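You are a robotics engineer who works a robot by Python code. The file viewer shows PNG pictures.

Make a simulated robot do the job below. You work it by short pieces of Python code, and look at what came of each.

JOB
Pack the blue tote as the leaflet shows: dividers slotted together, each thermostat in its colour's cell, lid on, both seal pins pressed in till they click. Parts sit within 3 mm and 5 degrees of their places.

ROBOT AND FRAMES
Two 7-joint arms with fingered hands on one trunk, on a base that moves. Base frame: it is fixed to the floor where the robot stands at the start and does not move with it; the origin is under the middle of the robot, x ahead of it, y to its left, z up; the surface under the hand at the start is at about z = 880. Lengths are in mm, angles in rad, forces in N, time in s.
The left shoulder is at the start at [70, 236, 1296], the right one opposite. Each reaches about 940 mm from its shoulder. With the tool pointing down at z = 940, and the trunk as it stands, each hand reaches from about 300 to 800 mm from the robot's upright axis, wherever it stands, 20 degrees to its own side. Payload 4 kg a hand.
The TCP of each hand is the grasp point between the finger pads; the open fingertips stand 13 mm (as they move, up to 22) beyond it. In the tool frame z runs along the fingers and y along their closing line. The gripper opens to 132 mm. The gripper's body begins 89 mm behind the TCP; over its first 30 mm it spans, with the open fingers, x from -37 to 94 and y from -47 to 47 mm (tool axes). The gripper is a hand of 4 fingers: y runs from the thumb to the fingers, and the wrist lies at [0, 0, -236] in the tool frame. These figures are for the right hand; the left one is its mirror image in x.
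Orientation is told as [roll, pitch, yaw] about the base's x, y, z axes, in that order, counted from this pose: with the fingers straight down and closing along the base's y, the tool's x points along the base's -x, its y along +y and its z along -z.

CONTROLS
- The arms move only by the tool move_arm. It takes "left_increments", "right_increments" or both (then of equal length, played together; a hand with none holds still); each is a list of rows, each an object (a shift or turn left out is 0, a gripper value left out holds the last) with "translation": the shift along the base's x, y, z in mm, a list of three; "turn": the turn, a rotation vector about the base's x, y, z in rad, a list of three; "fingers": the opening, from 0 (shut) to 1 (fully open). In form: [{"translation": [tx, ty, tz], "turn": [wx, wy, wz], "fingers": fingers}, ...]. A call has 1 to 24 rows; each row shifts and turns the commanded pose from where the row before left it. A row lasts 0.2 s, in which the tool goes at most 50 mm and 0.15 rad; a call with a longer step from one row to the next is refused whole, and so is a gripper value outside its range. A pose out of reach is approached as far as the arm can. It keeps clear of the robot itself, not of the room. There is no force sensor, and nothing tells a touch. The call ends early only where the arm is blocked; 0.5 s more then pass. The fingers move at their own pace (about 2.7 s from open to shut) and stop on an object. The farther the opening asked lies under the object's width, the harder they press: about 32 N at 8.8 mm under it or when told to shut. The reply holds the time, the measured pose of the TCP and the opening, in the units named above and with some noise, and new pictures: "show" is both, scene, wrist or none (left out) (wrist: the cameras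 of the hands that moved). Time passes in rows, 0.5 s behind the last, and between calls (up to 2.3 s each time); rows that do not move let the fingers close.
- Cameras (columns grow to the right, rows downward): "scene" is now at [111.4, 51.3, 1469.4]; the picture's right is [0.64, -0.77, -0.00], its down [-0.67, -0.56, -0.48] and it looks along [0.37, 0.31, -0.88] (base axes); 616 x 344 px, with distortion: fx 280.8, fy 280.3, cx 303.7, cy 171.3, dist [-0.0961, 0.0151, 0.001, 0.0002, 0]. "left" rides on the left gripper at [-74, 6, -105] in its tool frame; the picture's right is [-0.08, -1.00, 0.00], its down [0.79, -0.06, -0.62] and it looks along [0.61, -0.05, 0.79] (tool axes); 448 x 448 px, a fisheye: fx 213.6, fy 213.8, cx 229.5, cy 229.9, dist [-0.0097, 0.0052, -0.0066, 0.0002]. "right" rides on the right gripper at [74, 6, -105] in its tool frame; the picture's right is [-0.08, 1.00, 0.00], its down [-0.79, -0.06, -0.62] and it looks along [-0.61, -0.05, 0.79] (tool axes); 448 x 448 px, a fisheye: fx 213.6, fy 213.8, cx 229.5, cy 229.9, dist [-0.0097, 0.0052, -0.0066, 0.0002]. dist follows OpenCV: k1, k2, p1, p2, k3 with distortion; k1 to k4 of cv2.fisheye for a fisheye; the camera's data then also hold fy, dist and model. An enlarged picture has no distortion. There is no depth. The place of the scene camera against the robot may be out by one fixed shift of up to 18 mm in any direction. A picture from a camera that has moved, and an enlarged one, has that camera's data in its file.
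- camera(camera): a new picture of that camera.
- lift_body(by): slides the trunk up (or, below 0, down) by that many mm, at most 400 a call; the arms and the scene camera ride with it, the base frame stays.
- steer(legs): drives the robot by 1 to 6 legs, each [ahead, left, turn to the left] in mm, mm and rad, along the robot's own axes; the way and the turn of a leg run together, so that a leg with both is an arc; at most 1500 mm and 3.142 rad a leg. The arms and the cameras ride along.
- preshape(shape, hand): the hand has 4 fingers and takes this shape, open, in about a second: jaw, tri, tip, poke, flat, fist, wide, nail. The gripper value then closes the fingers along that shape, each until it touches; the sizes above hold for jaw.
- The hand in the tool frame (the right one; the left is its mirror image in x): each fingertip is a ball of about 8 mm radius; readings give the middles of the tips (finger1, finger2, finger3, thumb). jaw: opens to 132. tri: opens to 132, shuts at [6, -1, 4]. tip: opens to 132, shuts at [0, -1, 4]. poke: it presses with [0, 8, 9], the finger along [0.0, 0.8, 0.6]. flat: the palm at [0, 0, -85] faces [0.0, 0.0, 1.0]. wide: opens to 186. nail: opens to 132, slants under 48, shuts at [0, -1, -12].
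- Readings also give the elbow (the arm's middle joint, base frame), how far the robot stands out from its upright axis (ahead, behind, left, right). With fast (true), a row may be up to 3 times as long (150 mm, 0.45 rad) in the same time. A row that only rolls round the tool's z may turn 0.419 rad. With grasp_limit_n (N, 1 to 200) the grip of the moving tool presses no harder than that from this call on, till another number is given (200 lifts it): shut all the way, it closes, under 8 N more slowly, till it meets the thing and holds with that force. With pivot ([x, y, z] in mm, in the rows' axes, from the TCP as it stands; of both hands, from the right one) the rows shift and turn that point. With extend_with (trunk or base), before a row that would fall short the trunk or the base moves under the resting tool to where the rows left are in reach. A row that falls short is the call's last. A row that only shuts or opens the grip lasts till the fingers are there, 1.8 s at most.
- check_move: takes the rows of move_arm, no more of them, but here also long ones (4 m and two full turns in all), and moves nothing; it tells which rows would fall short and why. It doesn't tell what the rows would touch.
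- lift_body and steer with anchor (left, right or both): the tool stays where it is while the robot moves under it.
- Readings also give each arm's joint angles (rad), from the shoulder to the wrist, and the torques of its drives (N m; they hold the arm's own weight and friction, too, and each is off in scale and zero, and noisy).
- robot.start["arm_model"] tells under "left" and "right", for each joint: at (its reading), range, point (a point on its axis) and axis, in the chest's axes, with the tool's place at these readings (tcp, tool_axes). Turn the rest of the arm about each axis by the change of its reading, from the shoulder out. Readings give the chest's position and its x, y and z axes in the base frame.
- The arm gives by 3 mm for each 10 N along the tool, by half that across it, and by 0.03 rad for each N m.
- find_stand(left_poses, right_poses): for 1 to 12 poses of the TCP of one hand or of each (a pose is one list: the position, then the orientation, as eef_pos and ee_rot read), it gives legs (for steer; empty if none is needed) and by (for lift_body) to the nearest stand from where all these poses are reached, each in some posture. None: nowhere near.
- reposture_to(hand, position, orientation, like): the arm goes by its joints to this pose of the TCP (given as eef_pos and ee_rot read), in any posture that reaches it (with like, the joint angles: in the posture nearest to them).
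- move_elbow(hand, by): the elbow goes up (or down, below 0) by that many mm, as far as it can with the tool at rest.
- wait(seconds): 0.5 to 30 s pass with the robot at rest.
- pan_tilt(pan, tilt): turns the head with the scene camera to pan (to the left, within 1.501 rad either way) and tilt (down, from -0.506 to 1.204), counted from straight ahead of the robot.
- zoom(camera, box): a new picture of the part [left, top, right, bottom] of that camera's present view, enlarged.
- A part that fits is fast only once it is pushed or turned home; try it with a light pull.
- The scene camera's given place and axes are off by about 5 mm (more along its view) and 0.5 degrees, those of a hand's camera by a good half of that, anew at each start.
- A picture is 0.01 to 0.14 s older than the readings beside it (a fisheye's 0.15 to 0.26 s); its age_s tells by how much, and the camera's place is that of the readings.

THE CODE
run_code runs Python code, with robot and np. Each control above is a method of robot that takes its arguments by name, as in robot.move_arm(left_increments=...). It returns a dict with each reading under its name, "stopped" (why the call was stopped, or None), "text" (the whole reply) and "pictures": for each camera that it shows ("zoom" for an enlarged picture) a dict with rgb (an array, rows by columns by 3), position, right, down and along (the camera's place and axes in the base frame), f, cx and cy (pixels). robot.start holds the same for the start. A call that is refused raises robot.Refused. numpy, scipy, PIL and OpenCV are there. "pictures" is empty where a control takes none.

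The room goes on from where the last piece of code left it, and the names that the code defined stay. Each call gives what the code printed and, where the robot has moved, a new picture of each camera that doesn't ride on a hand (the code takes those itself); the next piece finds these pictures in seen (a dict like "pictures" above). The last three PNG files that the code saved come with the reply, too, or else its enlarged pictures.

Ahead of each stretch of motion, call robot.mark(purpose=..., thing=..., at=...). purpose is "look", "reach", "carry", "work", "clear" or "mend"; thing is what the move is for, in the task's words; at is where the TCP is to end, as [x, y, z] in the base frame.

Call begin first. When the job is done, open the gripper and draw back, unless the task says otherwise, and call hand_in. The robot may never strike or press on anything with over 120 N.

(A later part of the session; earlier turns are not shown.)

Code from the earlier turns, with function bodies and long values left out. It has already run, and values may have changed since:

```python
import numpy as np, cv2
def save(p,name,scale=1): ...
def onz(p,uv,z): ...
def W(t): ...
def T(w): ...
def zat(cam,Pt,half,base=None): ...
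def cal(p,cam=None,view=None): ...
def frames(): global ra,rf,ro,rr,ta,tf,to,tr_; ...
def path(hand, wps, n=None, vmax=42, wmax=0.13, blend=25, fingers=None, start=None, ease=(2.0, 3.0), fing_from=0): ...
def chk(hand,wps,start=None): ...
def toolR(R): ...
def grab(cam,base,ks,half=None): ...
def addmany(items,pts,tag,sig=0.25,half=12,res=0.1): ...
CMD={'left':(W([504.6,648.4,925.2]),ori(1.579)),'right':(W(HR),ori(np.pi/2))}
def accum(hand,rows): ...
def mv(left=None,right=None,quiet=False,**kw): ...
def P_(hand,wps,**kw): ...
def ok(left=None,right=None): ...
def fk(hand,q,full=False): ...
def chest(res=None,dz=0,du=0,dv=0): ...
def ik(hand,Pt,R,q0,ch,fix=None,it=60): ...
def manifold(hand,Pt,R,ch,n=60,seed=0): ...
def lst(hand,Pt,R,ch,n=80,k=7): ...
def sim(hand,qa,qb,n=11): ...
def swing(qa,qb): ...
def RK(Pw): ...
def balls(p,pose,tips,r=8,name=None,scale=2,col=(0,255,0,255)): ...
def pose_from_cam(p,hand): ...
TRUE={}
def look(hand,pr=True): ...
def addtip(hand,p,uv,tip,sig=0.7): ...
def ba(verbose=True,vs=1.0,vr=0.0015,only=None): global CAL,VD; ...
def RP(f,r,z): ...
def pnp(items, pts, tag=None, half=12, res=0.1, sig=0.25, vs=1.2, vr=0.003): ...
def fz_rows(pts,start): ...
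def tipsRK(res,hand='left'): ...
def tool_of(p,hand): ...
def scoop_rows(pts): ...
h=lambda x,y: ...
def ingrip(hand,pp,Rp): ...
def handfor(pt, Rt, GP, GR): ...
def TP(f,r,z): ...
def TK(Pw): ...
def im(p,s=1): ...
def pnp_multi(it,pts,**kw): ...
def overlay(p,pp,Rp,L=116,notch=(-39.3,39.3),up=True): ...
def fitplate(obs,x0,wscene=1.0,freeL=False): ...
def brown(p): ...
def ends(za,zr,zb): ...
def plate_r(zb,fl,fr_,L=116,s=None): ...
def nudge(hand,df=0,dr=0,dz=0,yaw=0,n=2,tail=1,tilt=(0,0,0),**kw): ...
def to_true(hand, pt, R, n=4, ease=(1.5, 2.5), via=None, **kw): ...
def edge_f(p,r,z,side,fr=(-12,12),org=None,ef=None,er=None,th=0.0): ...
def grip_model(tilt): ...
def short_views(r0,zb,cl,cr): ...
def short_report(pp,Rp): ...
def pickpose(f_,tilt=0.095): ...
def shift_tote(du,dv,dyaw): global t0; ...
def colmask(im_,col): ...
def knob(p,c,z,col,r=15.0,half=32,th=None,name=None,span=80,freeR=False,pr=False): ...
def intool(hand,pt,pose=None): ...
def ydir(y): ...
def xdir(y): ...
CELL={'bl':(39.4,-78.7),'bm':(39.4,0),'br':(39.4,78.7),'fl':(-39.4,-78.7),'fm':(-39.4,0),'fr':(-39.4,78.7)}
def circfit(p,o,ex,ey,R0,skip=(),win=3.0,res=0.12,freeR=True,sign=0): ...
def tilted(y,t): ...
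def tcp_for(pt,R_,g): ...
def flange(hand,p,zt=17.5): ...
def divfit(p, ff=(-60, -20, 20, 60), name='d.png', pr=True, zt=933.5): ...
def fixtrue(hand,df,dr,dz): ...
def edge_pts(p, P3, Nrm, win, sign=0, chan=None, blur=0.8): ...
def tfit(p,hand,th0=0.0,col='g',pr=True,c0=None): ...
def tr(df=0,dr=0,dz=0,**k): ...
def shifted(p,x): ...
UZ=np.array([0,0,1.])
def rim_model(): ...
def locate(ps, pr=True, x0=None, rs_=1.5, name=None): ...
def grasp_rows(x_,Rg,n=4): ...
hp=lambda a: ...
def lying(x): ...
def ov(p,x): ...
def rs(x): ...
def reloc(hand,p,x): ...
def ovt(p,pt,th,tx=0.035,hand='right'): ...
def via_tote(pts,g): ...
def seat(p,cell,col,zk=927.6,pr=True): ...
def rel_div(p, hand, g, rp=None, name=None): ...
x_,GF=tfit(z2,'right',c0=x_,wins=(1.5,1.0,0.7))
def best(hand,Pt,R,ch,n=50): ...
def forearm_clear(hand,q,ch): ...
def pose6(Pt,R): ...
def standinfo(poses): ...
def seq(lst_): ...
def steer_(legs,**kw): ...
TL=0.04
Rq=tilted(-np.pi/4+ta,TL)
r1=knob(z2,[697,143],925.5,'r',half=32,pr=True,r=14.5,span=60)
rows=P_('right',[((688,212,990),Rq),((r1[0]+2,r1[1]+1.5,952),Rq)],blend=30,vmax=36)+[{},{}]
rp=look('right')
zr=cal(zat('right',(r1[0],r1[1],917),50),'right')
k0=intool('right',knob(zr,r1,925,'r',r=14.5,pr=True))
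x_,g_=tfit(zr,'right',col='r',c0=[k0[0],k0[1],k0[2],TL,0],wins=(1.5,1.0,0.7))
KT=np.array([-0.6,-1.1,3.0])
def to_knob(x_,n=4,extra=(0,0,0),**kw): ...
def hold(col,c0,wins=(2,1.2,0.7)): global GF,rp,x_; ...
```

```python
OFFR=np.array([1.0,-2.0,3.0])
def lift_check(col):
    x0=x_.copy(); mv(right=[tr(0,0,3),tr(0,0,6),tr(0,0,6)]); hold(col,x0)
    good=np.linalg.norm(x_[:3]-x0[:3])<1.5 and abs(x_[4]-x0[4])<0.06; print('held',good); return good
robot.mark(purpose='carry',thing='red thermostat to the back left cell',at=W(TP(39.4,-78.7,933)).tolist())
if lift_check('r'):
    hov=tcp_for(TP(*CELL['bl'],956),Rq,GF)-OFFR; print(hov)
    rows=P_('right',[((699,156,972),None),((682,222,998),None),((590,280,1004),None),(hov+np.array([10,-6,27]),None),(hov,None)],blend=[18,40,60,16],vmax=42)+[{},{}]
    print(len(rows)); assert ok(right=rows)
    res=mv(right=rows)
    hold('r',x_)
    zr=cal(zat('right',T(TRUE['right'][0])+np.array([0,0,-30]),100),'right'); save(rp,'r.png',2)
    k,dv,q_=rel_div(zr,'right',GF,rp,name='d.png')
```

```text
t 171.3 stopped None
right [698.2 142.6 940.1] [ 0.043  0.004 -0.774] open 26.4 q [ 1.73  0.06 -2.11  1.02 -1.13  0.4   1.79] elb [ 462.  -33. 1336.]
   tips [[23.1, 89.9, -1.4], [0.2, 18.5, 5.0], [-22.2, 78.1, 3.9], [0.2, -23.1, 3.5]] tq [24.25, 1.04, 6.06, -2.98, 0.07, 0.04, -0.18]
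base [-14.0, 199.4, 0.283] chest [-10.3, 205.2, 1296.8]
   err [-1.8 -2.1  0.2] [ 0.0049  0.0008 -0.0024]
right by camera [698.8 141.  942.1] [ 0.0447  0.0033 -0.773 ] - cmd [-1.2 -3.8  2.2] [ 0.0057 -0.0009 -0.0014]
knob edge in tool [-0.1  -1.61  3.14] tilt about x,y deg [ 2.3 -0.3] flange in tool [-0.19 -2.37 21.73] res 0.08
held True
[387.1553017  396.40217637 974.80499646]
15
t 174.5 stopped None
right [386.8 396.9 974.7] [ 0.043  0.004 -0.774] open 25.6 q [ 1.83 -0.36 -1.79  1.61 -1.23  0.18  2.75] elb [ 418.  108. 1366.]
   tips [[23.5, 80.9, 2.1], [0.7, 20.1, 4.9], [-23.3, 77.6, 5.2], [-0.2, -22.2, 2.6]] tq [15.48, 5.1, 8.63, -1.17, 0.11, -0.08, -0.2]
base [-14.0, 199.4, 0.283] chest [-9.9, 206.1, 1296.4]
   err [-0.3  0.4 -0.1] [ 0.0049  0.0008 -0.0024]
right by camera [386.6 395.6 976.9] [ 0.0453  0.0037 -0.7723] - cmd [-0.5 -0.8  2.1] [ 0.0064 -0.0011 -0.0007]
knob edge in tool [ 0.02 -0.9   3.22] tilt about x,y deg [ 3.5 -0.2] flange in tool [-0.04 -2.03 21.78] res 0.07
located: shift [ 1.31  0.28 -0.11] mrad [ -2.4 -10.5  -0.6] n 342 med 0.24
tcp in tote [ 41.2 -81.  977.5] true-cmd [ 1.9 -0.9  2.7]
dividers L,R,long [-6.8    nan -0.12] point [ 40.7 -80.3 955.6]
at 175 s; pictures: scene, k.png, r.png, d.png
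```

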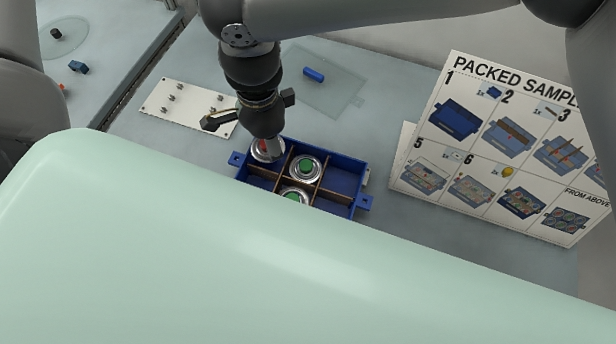

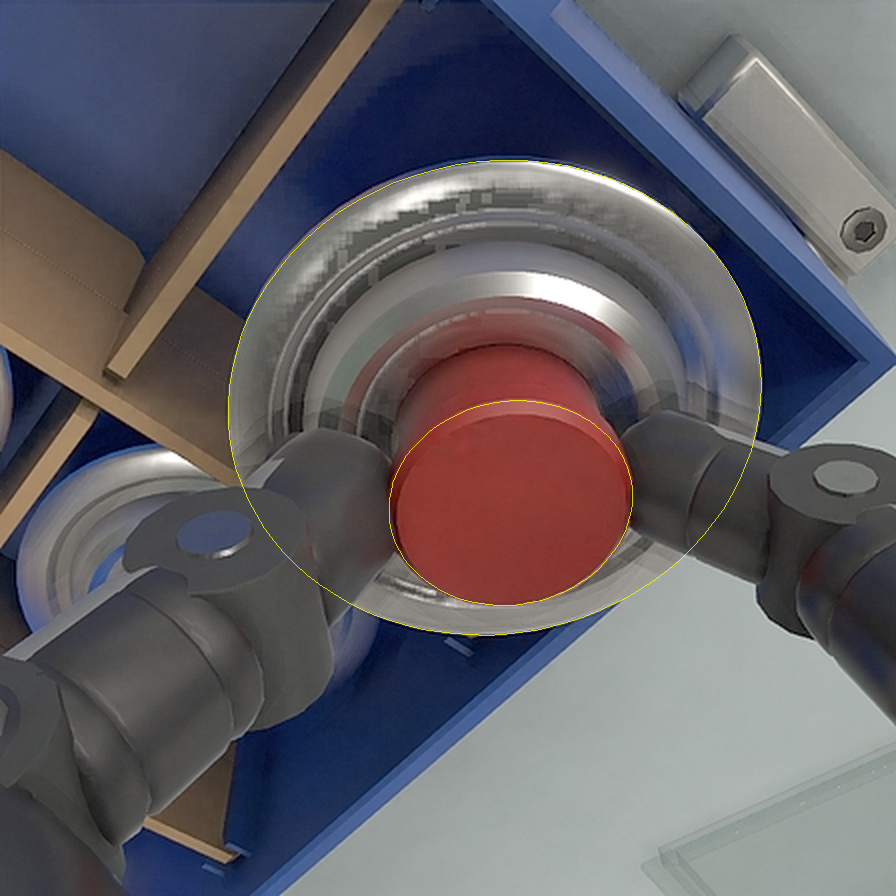

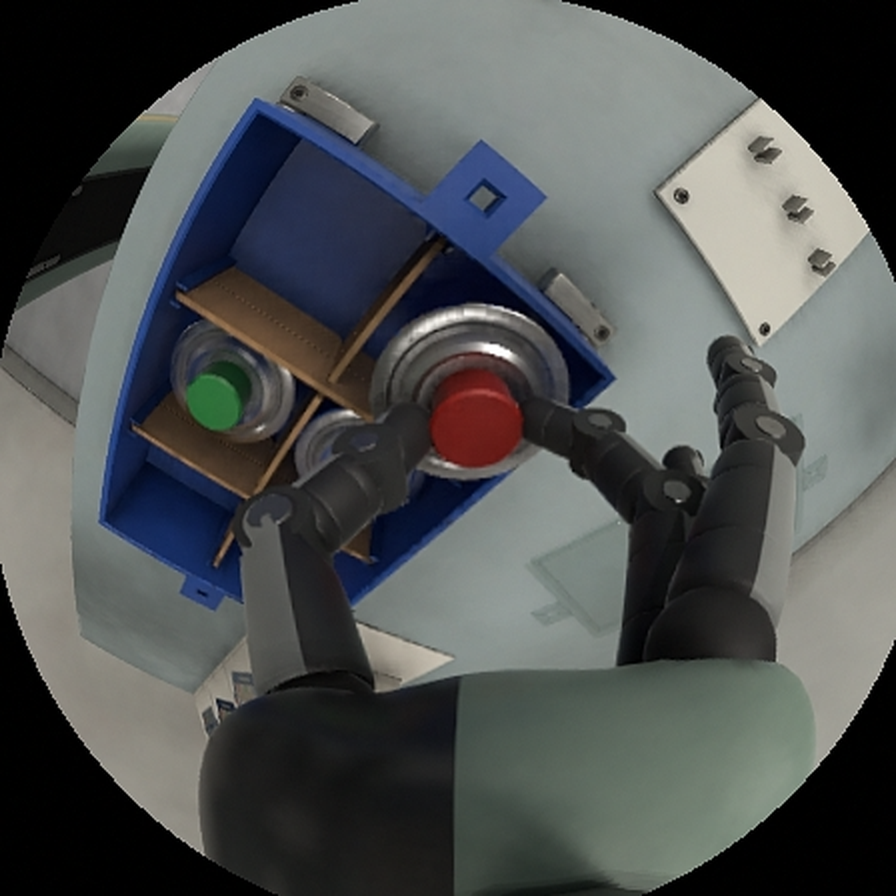

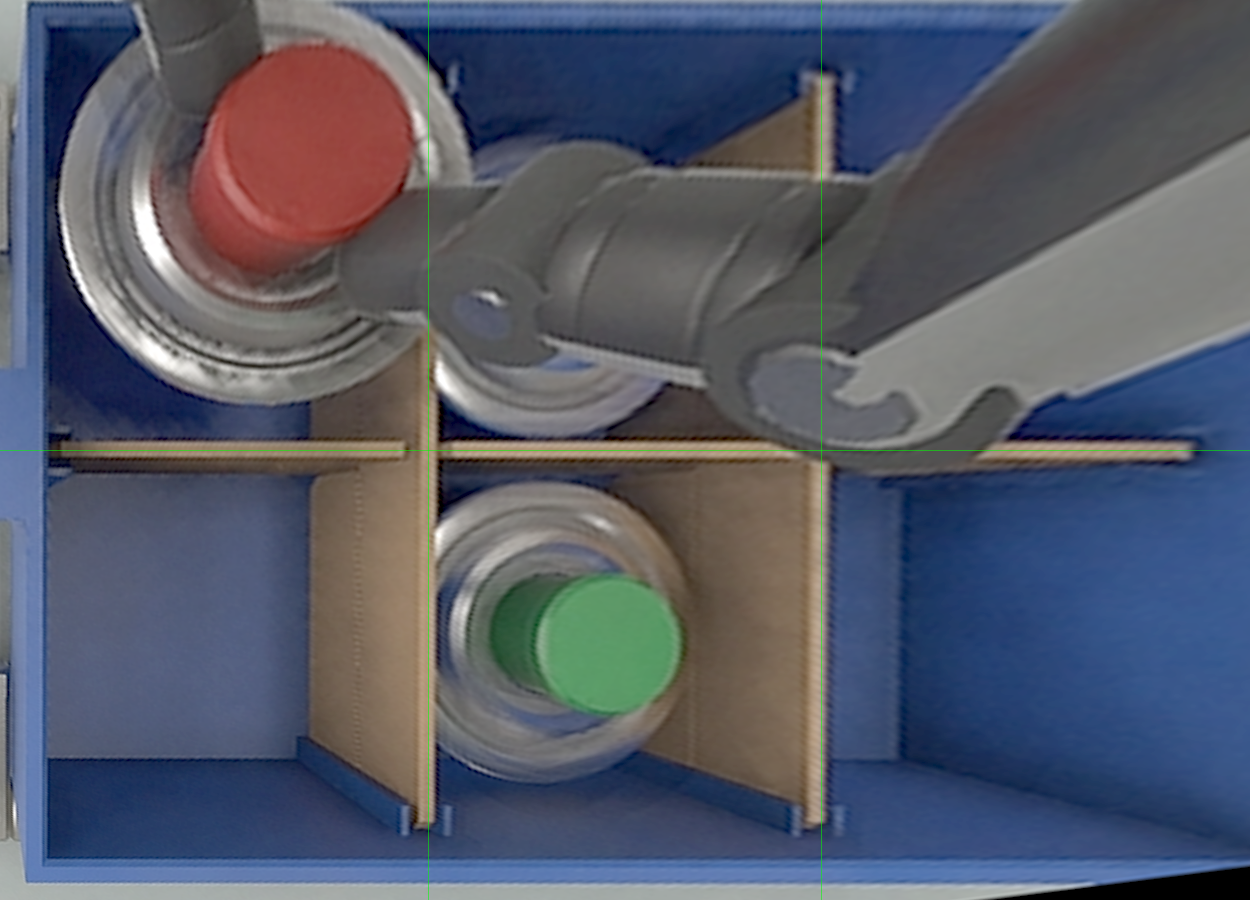

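```python
def lower_rows(k,cell,zend=914.5):
    df,dr=np.array(CELL[cell])-k[:2]; dz=zend-k[2]; w_=np.array([0.03,0.10,0.18,0.22,0.22,0.17,0.08]); print('lower',round(df,1),round(dr,1),round(dz,1))
    return [tr(df*b,dr*b,dz*a) for a,b in zip(w_,[0.8,0.2,0,0,0,0,0])]+[{},{}]
def where(col,name=None,half=90):
    global k,dv,q_
    hold(col,x_); zr=cal(zat('right',T(TRUE['right'][0])+np.array([0,0,-10]),half),'right'); k,dv,q_=rel_div(zr,'right',GF,rp,name=name)
CELL.update(bl=(39.35,-78.8),br=(39.35,78.8),fl=(-39.35,-78.8),fr=(-39.35,78.8))
rows=lower_rows(k,'bl'); assert ok(right=rows)
res=mv(right=rows)
where('r','d.png')
zs=zat('scene',TP(39.4,-78.8,930),60); save(zs,'s.png',2)
```

```text
lower -1.4 1.5 -41.1
t 176.4 stopped None
right [383.3 394.1 933.3] [ 0.043  0.004 -0.775] open 25.6 q [ 1.75 -0.37 -1.86  1.59 -1.19  0.12  2.74] elb [ 421.  117. 1339.]
   tips [[22.7, 78.0, 3.8], [0.7, 20.1, 4.9], [-23.3, 77.6, 5.2], [-0.2, -22.2, 2.6]] tq [15.71, 3.09, 8.53, -0.87, 0.07, -0.1, -0.14]
base [-14.0, 199.4, 0.283] chest [-9.8, 206.1, 1296.4]
   err [-2.5 -0.8 -0.4] [ 0.0049  0.0008 -0.0034]
right by camera [383.3 393.2 935.3] [ 0.043   0.0059 -0.7746] - cmd [-2.6 -1.6  1.6] [ 0.0063  0.0021 -0.003 ]
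knob edge in tool [ 0.82 -0.9   2.25] tilt about x,y deg [ 3.7 -0.1] flange in tool [ 0.78 -2.09 20.82] res 0.15
located: shift [3.29 0.61 1.4 ] mrad [ 1.4 -0.1  0.5] n 271 med 0.24
tcp in tote [ 38.7 -79.5 936.6] true-cmd [ 0.7 -0.9  2.9]
dividers L,R,long [-0.76   nan  0.08] point [ 37.3 -79.4 915.8]
at 176 s; pictures: scene, k.png, d.png, s.png
```

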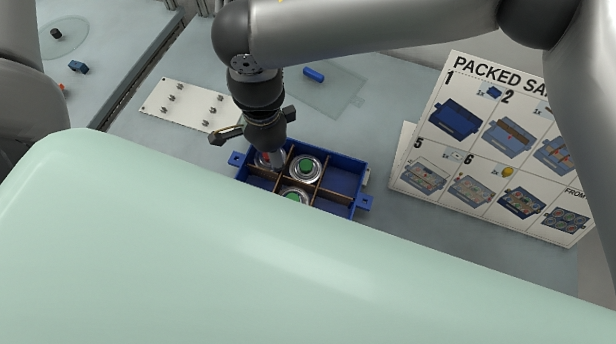

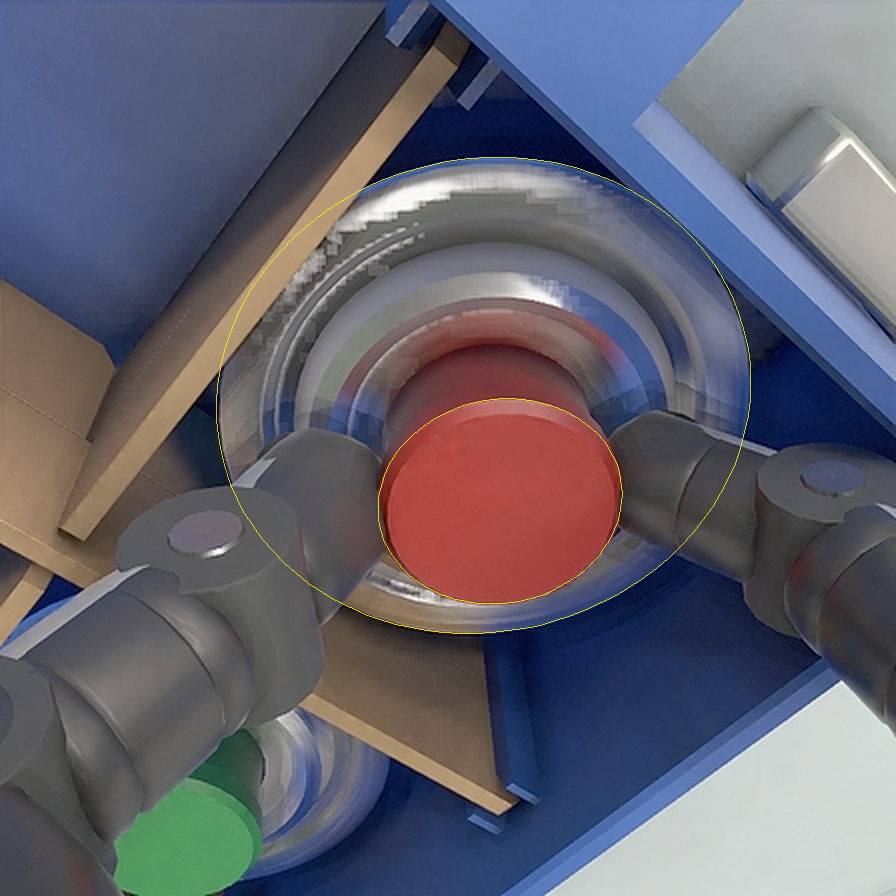

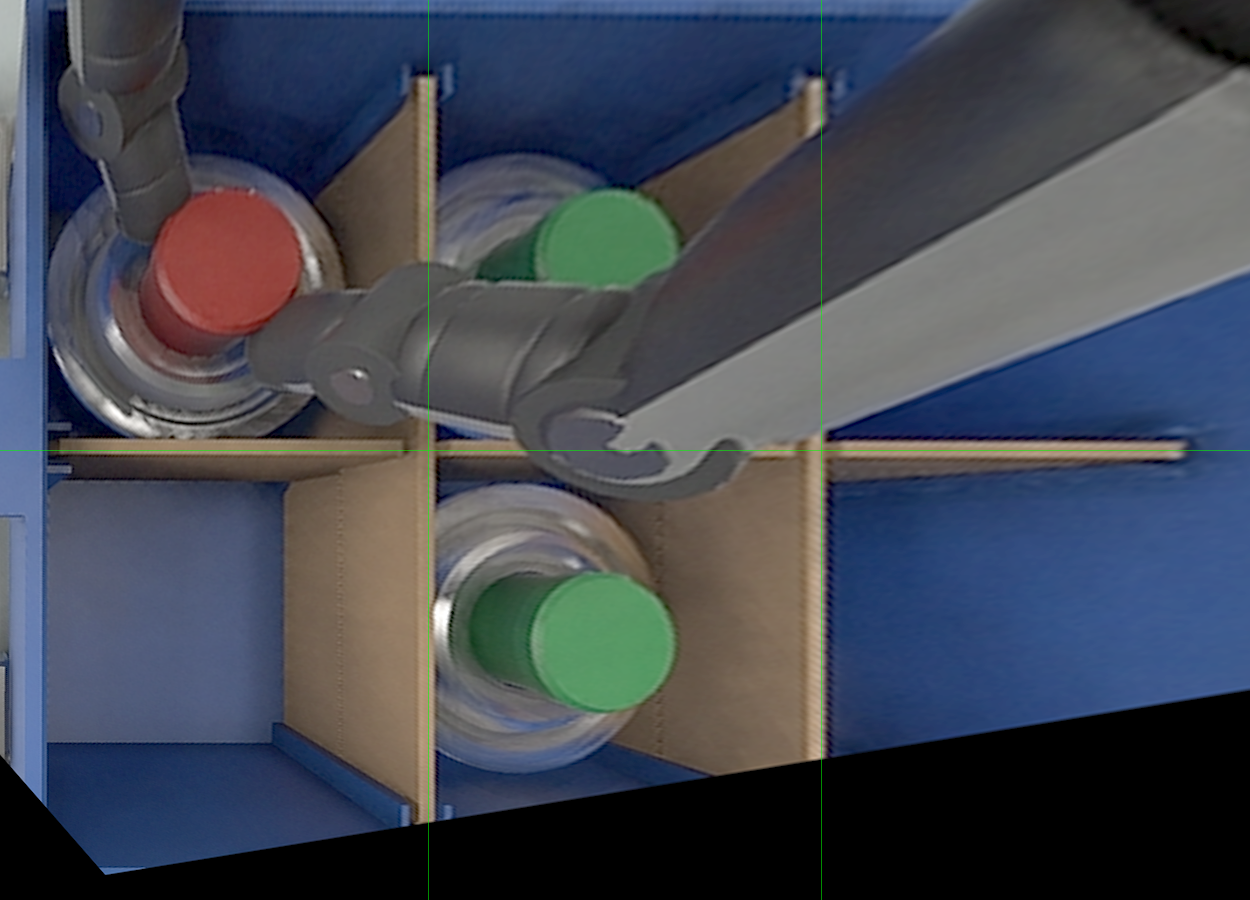

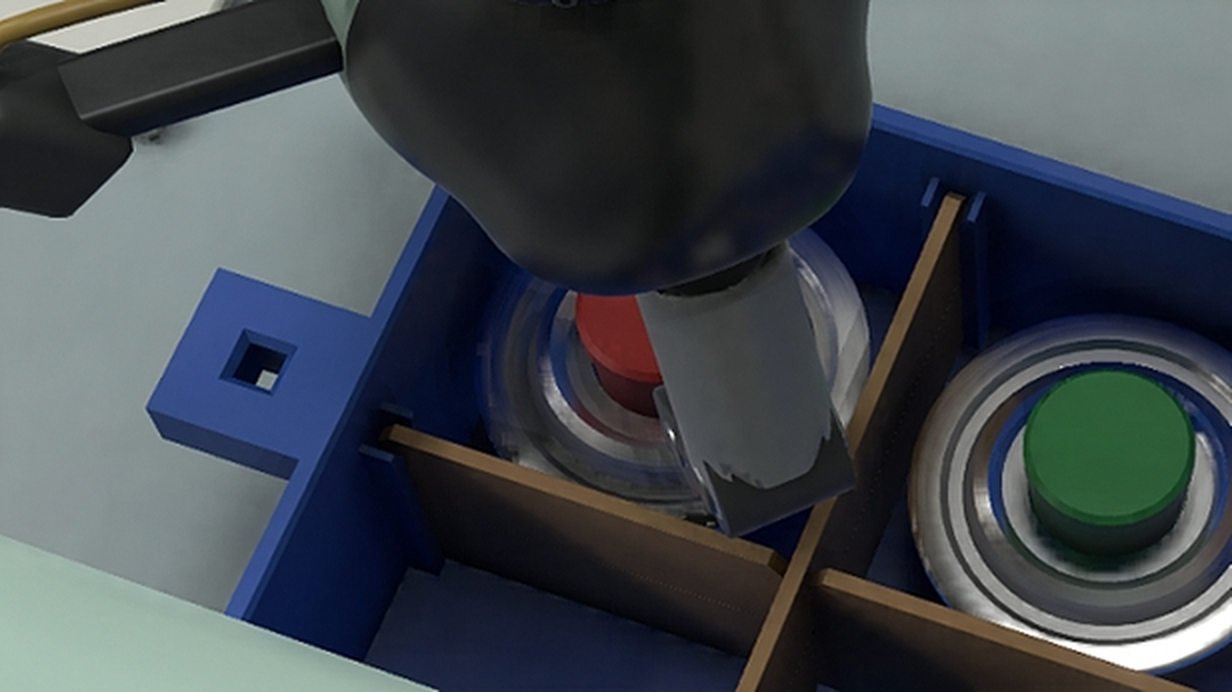

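```python
res=mv(right=[tr(1.6,-0.4,-2.2),tr(0,0,-1.8),{}])
robot.mark(purpose='clear',thing='red thermostat in the back left cell',at=W(TP(39.4,-79,975)).tolist())
res=mv(right=[{'fingers':33/132},{},tr(0,0,4),tr(0,0,12),tr(0,0,18),tr(0,0,10),{}])
rp=look('right')
zr=cal(zat('right',TP(20,-50,925),85),'right'); save(zr,'c.png',2)
xx=locate([rp,zr]); z3=shifted(zr,xx); o_=divfit(z3,name=None)
seat(z3,'bl','r',929.3); seat(z3,'fm','g',929.3);
```

```text
t 177.5 stopped None
right [385.2 393.9 930.1] [ 0.046  0.006 -0.775] open 25.6 q [ 1.74 -0.38 -1.87  1.58 -1.18  0.11  2.74] elb [ 418.  119. 1339.]
   tips [[22.7, 78.0, 3.8], [0.7, 20.1, 4.9], [-23.3, 77.6, 5.2], [-0.2, -22.2, 2.6]] tq [15.27, 3.03, 8.13, -0.95, 0.09, -0.03, -0.17]
base [-14.0, 199.4, 0.283] chest [-9.8, 206.1, 1296.4]
   err [-2.3 -1.4  0.4] [ 0.0085  0.0001 -0.0034]
t 179.9 stopped None
right [387.5 394.3 973. ] [ 0.046  0.006 -0.775] open 33.5 q [ 1.82 -0.35 -1.79  1.61 -1.23  0.18  2.75] elb [ 418.  110. 1366.]
   tips [[23.6, 103.1, -12.1], [0.5, 25.9, 5.0], [-23.6, 98.8, -9.4], [-0.2, -26.4, 3.0]] tq [15.61, 4.9, 8.44, -1.06, 0.03, -0.04, -0.17]
base [-14.0, 199.4, 0.283] chest [-11.6, 205.4, 1295.4]
   err [ 0.  -1.  -0.7] [ 0.0085  0.0001 -0.0034]
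right by camera [387.6 394.1 974.7] [ 0.0441  0.004  -0.7725] - cmd [ 0.2 -1.2  0.9] [ 0.0057  0.     -0.0009]
located: shift [ 1.53 -0.11  2.06] mrad [ 3.5 -0.4 -0.6] n 300 med 0.24
L [(55, -0.5), (65, -0.4)]
R [(-65, -1.2), (65, -1.2)]
long [(-105, 0.6), (-95, 0.5), (-85, 0.5), (-75, 0.5), (-65, 0.4), (-55, 0.5), (-25, 0.4), (-15, 0.4), (-5, 0.4), (5, 0.4), (15, 0.4), (25, 0.3), (85, 0.1), (95, 0.2), (105, 0.2)]
bl off (f,r) [-0.1 -0.6] free fit [-0.1 -0.5] cam at [ -15. -128. 1083.]
fm off (f,r) [0.  0.5] free fit [0.  0.5] cam at [ -15. -128. 1083.]
at 180 s; pictures: scene, c.png
```

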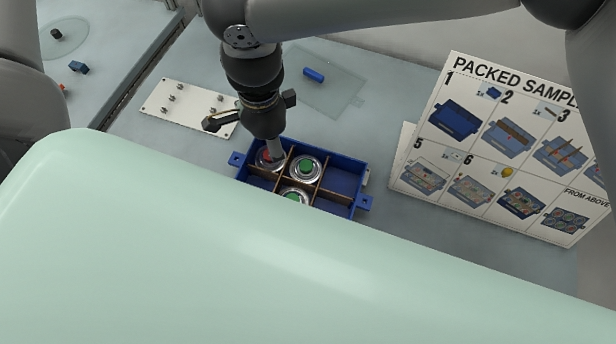

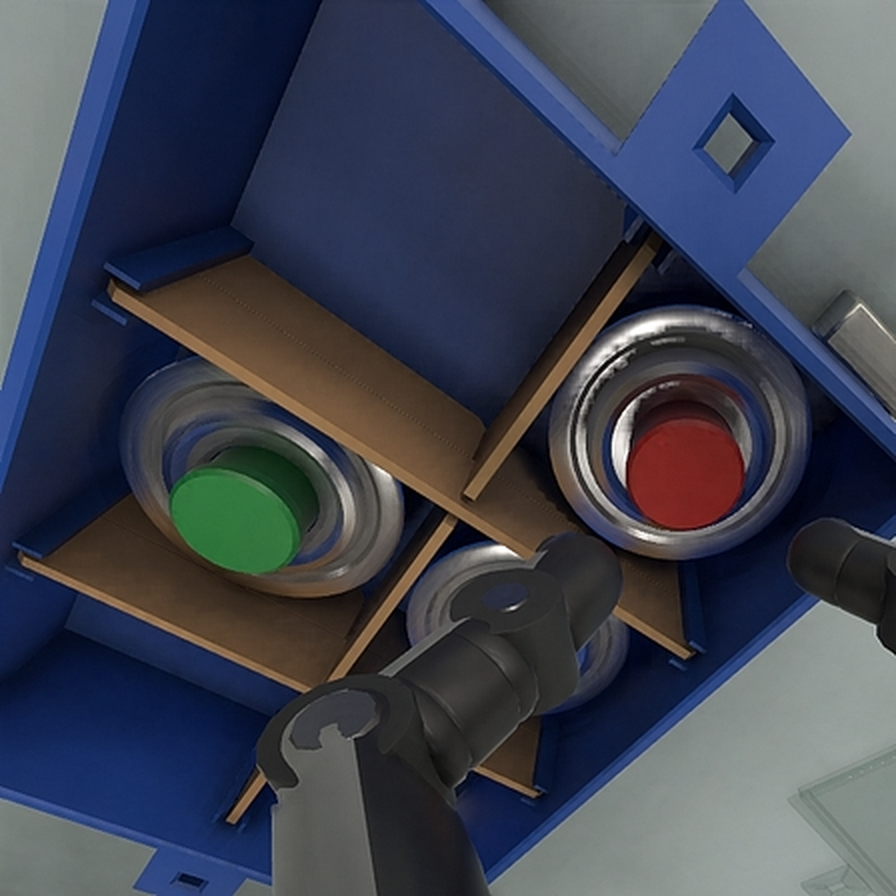

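```python
robot.mark(purpose='reach',thing='first blue thermostat',at=W((706,-250,927)).tolist())
rows=P_('right',[((430,378,1000),None),((600,282,1003),None),((694,200,1003),None),((702,-190,1000),None),((705,-247,964),None)],blend=[20,60,60,30],vmax=48,fingers=46/132)+[{}]
print(len(rows)); assert ok(right=rows)
res=mv(right=rows)
rp=look('right'); save(rp,'r.png',2)
zr=cal(zat('right',(706,-250,917),70),'right')
b2=knob(zr,[706,-250],925,'b',r=14.5,pr=True,half=45); knob.img.save('k.png')
```

```text
20
t 185.1 stopped None
right [ 703.  -249.   966.4] [ 0.046  0.006 -0.775] open 44.5 q [ 1.8   0.62 -2.31  0.88 -1.17  0.55  1.08] elb [ 405. -222. 1342.]
   tips [[23.6, 103.1, -12.1], [0.2, 30.9, 5.8], [-23.0, 102.3, -11.6], [0.6, -31.2, 3.7]] tq [23.28, -1.34, 5.04, -2.96, 0.08, -0.04, -0.18]
base [-14.0, 199.4, 0.283] chest [-10.1, 203.0, 1293.9]
   err [-2.  -2.   2.4] [ 0.0085  0.0001 -0.0034]
right by camera [ 705.  -250.1  966.1] [ 0.0463  0.0038 -0.7732] - cmd [-0.  -3.1  2.1] [ 0.0071 -0.0017 -0.0016]
knob right [ 714.4 -238.   925. ] r 14.5 n 50 med res 0.05
at 185 s; pictures: scene, r.png, k.png
```

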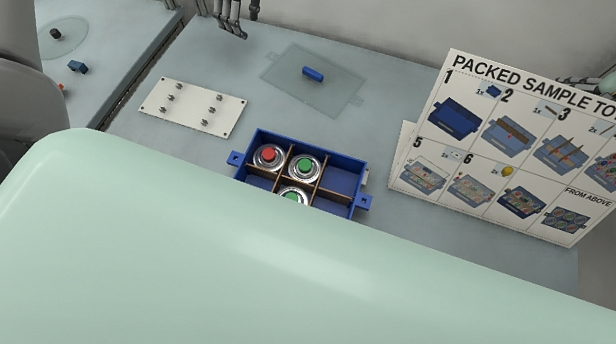

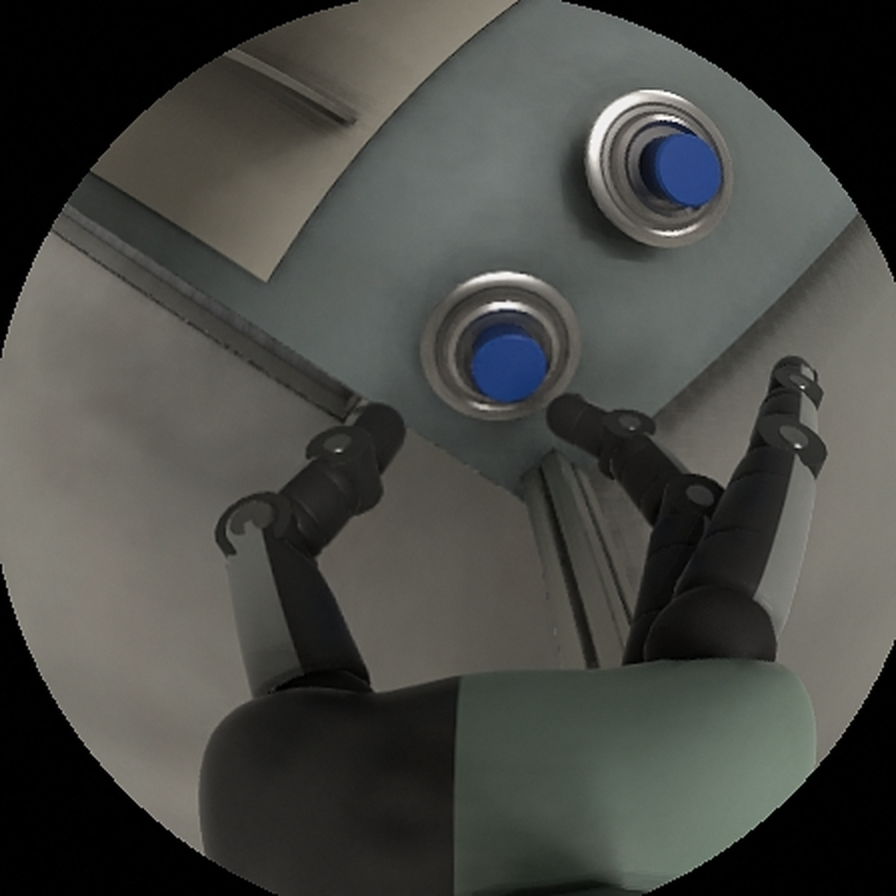

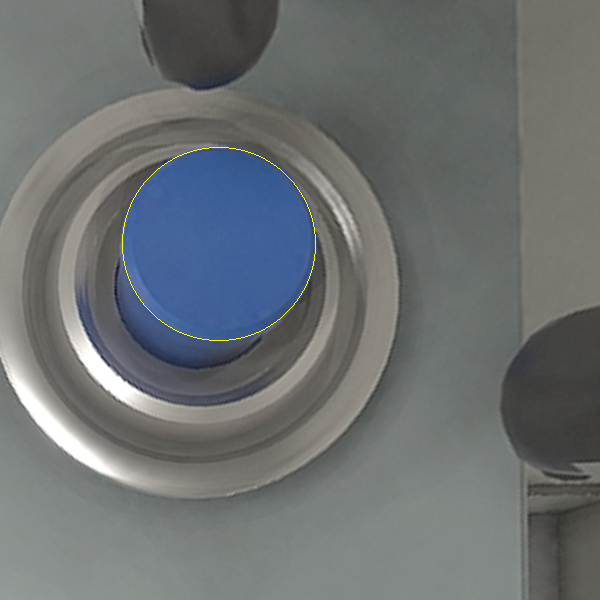

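```python
for nm,q in (('post a',(524,497)),('post b',(545,455)),('post c',(565,450)),('wall',(700,375)),('wall',(850,225)),('edge',(450,450)),('plate',(268,282))): print(nm,T(onz(rp,hp(q),879.5)).round(0))
za=cal(zat('right',T(onz(rp,hp((680,168)),920)),55),'right'); b1=knob(za,T(onz(rp,hp((688,170)),925)),925,'b',r=14.5,pr=True)
zr=cal(zat('right',(b2[0],b2[1],917),50),'right'); k0=intool('right',b2)
x_,g_=tfit(zr,'right',col='b',c0=[k0[0],k0[1],k0[2],TL,0],wins=(1.5,1.0,0.7)); tfit.img.save('k.png')
```

```text
post a [ 803. -304.  879.]
post b [ 789. -273.  879.]
post c [ 796. -263.  879.]
wall [ 820. -174.  879.]
wall [819. -20. 879.]
edge [ 744. -306.  879.]
plate [ 614. -285.  879.]
knob right [ 705.8 -132.2  925. ] r 14.5 n 50 med res 0.11
knob edge in tool [ 0.37 13.52 43.82] tilt about x,y deg [ 2.2 -0.3] flange in tool [ 0.27 12.81 62.41] res 0.06
at 185 s; pictures: k.png
```

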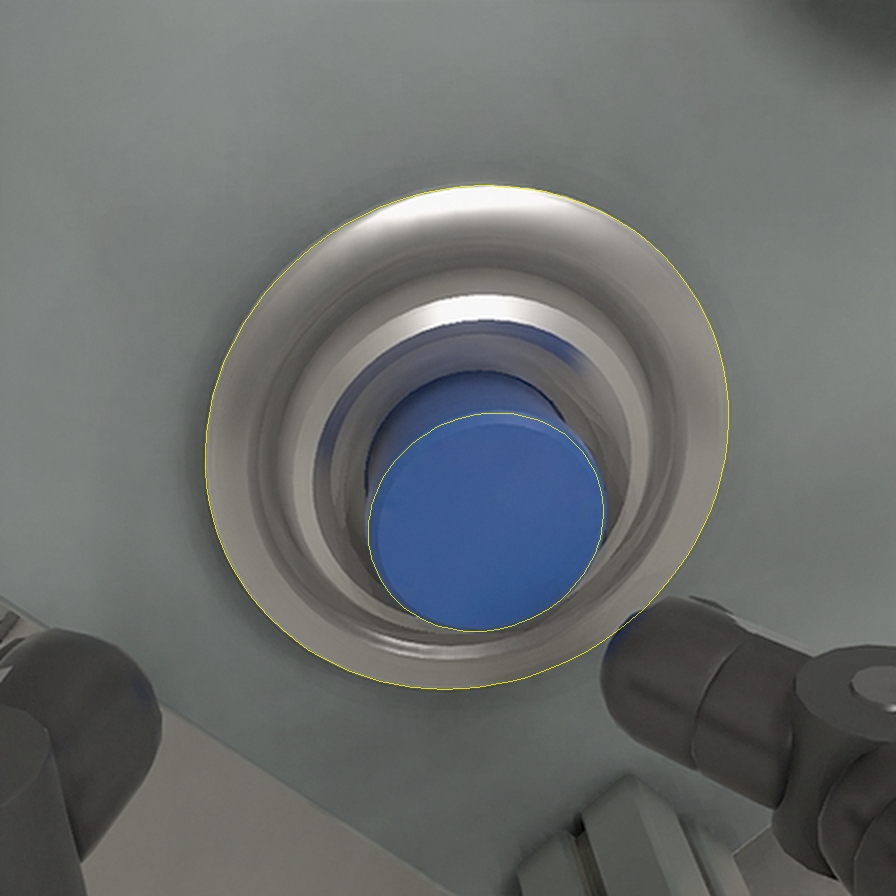

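```python
def down_to_knob(x_,Rg,n=5,dz=0.3):
    pos,R_=TRUE['right']; kw=pos+toolR(R_)@x_[:3]; Rt=Rg*(CMD['right'][1].inv()*R_)
    tg=T(kw-toolR(Rt)@KT)+UZ*dz; print('knob',T(kw).round(1),'tcp',tg.round(1))
    return path('right',[(tg+UZ*20,Rt),(tg,Rt)],start=TRUE['right'],n=n,blend=9,fingers=39/132)+[{},{}]
Rg=tilted(-0.59,TL)
rows=down_to_knob(x_,Rg,n=6); assert ok(right=rows)
res=mv(right=rows)
hold('b',[-0.6,-1.1,3,TL,0],wins=(3,1.2,0.7))
```

```text
knob [ 715.5 -238.6  922.9] tcp [ 715.5 -237.5  926.3]
t 186.8 stopped None
right [ 715.1 -235.6  923.9] [ 0.042  0.011 -0.599] open 38.7 q [ 1.69  0.55 -2.3   0.75 -1.12  0.58  0.9 ] elb [ 421. -195. 1310.]
   tips [[23.0, 103.2, -13.0], [-0.9, 28.3, 5.2], [-23.1, 101.0, -11.3], [0.0, -29.6, 3.2]] tq [24.14, 0.09, 4.34, -3.21, 0.1, -0.04, -0.13]
base [-14.0, 199.4, 0.283] chest [-10.8, 202.9, 1293.9]
   err [-0.4 -1.2 -0.3] [ 0.0078  0.008  -0.009 ]
right by camera [ 716.2 -236.7  925.8] [ 0.0423  0.008  -0.5987] - cmd [ 0.7 -2.3  1.6] [ 0.0064  0.0053 -0.0087]
knob edge in tool [-1.66 -2.38  1.46] tilt about x,y deg [ 2.3 -0.7] flange in tool [-1.89 -3.13 20.04] res 0.07
at 187 s; pictures: scene, k.png
```

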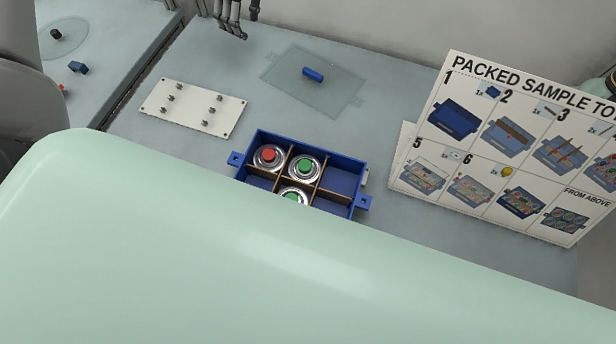

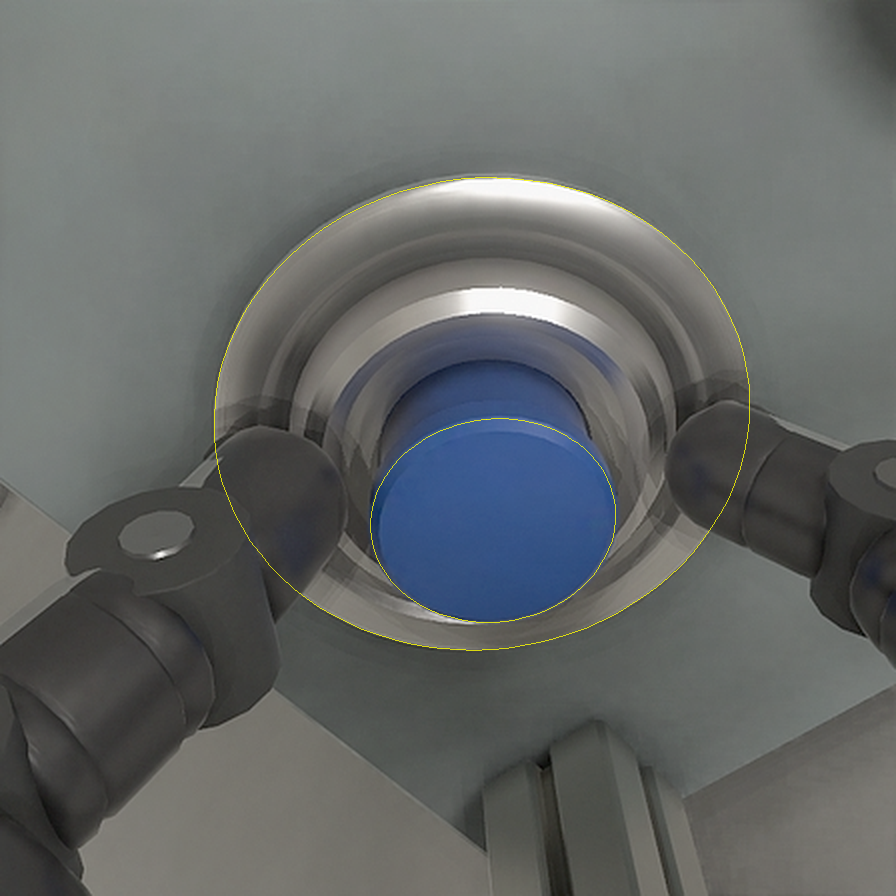

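```python
KT=np.array([-0.4,-1.3,2.8])
def pinch(col):
    d=toolR(TRUE['right'][1])@(x_[:3]-KT); print('corr',T(d).round(1))
    mv(right=[{'translation':d.tolist(),'fingers':22/132},{'fingers':22/132},{},{},{},{},{}],grasp_limit_n=8)
    hold(col,np.r_[KT,x_[3:]],wins=(2.5,1.2,0.7))
pinch('b')
```

```text
corr [ 0.4 -1.7  1.3]
t 188.7 stopped None
right [ 714.6 -237.4  926.3] [ 0.042  0.009 -0.599] open 25.6 q [ 1.69  0.55 -2.3   0.74 -1.12  0.58  0.9 ] elb [ 421. -195. 1310.]
   tips [[22.8, 83.3, 0.5], [0.8, 20.3, 5.0], [-22.9, 88.7, -1.2], [0.0, -21.8, 2.7]] tq [23.74, 0.1, 4.08, -3.58, 0.01, 0.01, -0.15]
base [-14.0, 199.4, 0.283] chest [-10.7, 202.8, 1293.9]
   err [-1.3 -1.4  0.8] [ 0.0067  0.0063 -0.009 ]
right by camera [ 714.9 -237.8  927.4] [ 0.0436  0.0107 -0.6002] - cmd [-1.  -1.7  1.9] [ 0.009   0.0069 -0.0103]
knob edge in tool [-0.49 -1.02  3.15] tilt about x,y deg [ 2.6 -0.5] flange in tool [-0.66 -1.85 21.73] res 0.05
at 189 s; pictures: scene, k.png
```

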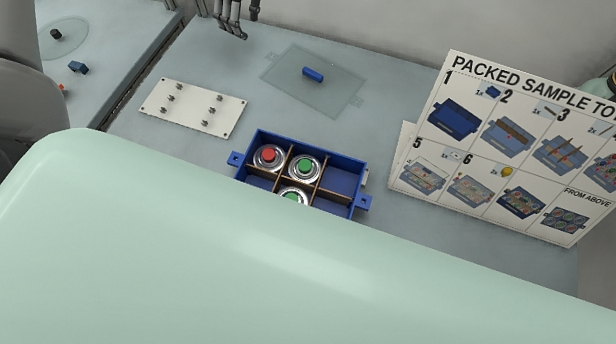

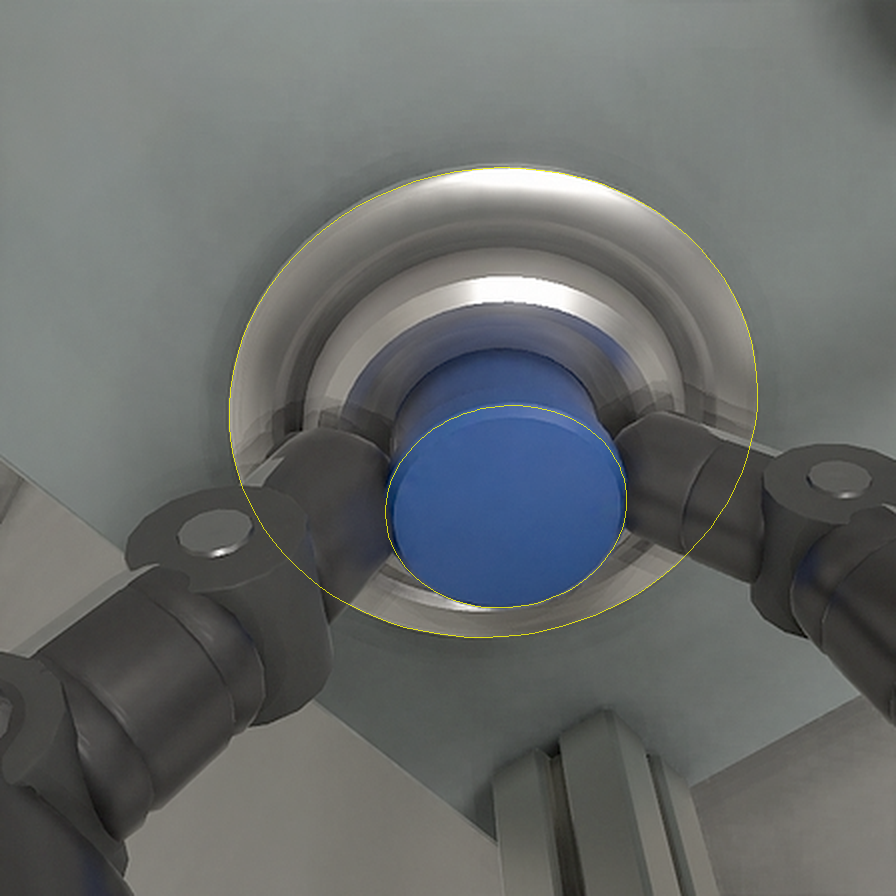

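```python
robot.mark(purpose='carry',thing='blue thermostat to the front left cell',at=W(TP(-39.4,-78.8,933)).tolist())
Rq=tilted(np.pi/4+ta,TL)
hov=tcp_for(TP(*CELL['fl'],956),Rq,GF)-np.array([1,-1,2.7]); print(hov)
wps=[((712,-222,996),None),((698,170,1003),tilted(-0.45,TL)),((615,280,1005),tilted(-0.1,TL)),(hov+np.array([14,-5,29]),Rq),(hov,Rq)]
print(chk('right',wps))
if lift_check('b'):
    rows=P_('right',wps,blend=[28,60,60,16],vmax=48)+[{}]
    print(len(rows)); assert len(rows)<=24 and ok(right=rows)
    res=mv(right=rows)
    where('b','d.png',100); save(rp,'r.png',2)
```

```text
[306.34482195 393.41801464 975.09036117]
every row is in reach
t 189.9 stopped None
right [ 715.9 -237.1  940.3] [ 0.044  0.011 -0.589] open 25.5 q [ 1.72  0.55 -2.3   0.75 -1.15  0.59  0.88] elb [ 422. -198. 1323.]
   tips [[22.4, 77.8, 4.3], [0.2, 19.7, 5.5], [-22.9, 88.7, -1.2], [0.0, -21.8, 2.7]] tq [24.33, -1.31, 4.18, -3.86, 0.16, 0.12, -0.19]
base [-14.0, 199.4, 0.283] chest [-10.5, 202.8, 1293.9]
   err [-0.1 -1.  -0.2] [0.0094 0.0069 0.001 ]
right by camera [ 716.8 -237.5  941.7] [ 0.042   0.0082 -0.5906] - cmd [ 0.9 -1.4  1.3] [ 0.0062  0.0057 -0.0006]
knob edge in tool [-0.6  -1.01  3.35] tilt about x,y deg [ 2.7 -0.4] flange in tool [-0.72 -1.88 21.93] res 0.08
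held True
22
t 195.1 stopped None
right [306.  391.1 976.8] [0.049 0.003 0.799] open 25.0 q [ 1.83 -0.39 -1.74  1.77 -1.21  0.19  1.38] elb [ 411.  123. 1370.]
   tips [[22.4, 77.8, 4.3], [0.2, 19.7, 5.5], [-22.9, 88.7, -1.2], [0.0, -21.8, 2.7]] tq [13.21, 4.9, 8.69, -0.66, 0.2, -0.04, -0.15]
base [-14.0, 199.4, 0.283] chest [-10.8, 204.5, 1293.8]
   err [-0.4 -2.4  1.7] [ 0.0041  0.0085 -0.0002]
right by camera [307.5 390.7 977.4] [0.0491 0.0025 0.7976] - cmd [ 1.2 -2.8  2.3] [ 0.0046  0.0082 -0.0016]
knob edge in tool [-0.85 -0.87  3.08] tilt about x,y deg [2.9 0.1] flange in tool [-0.8  -1.8  21.66] res 0.07
located: shift [-2.18  4.41 -0.9 ] mrad [ -3.7 -16.2  -2.2] n 263 med 0.24
tcp in tote [-40.7 -81.2 977. ] true-cmd [0.8 1.1 1.9]
dividers L,R,long [-1.2  -2.99 -0.35] point [-39.3 -81.1 955.3]
at 195 s; pictures: scene, k.png, d.png, r.png
```

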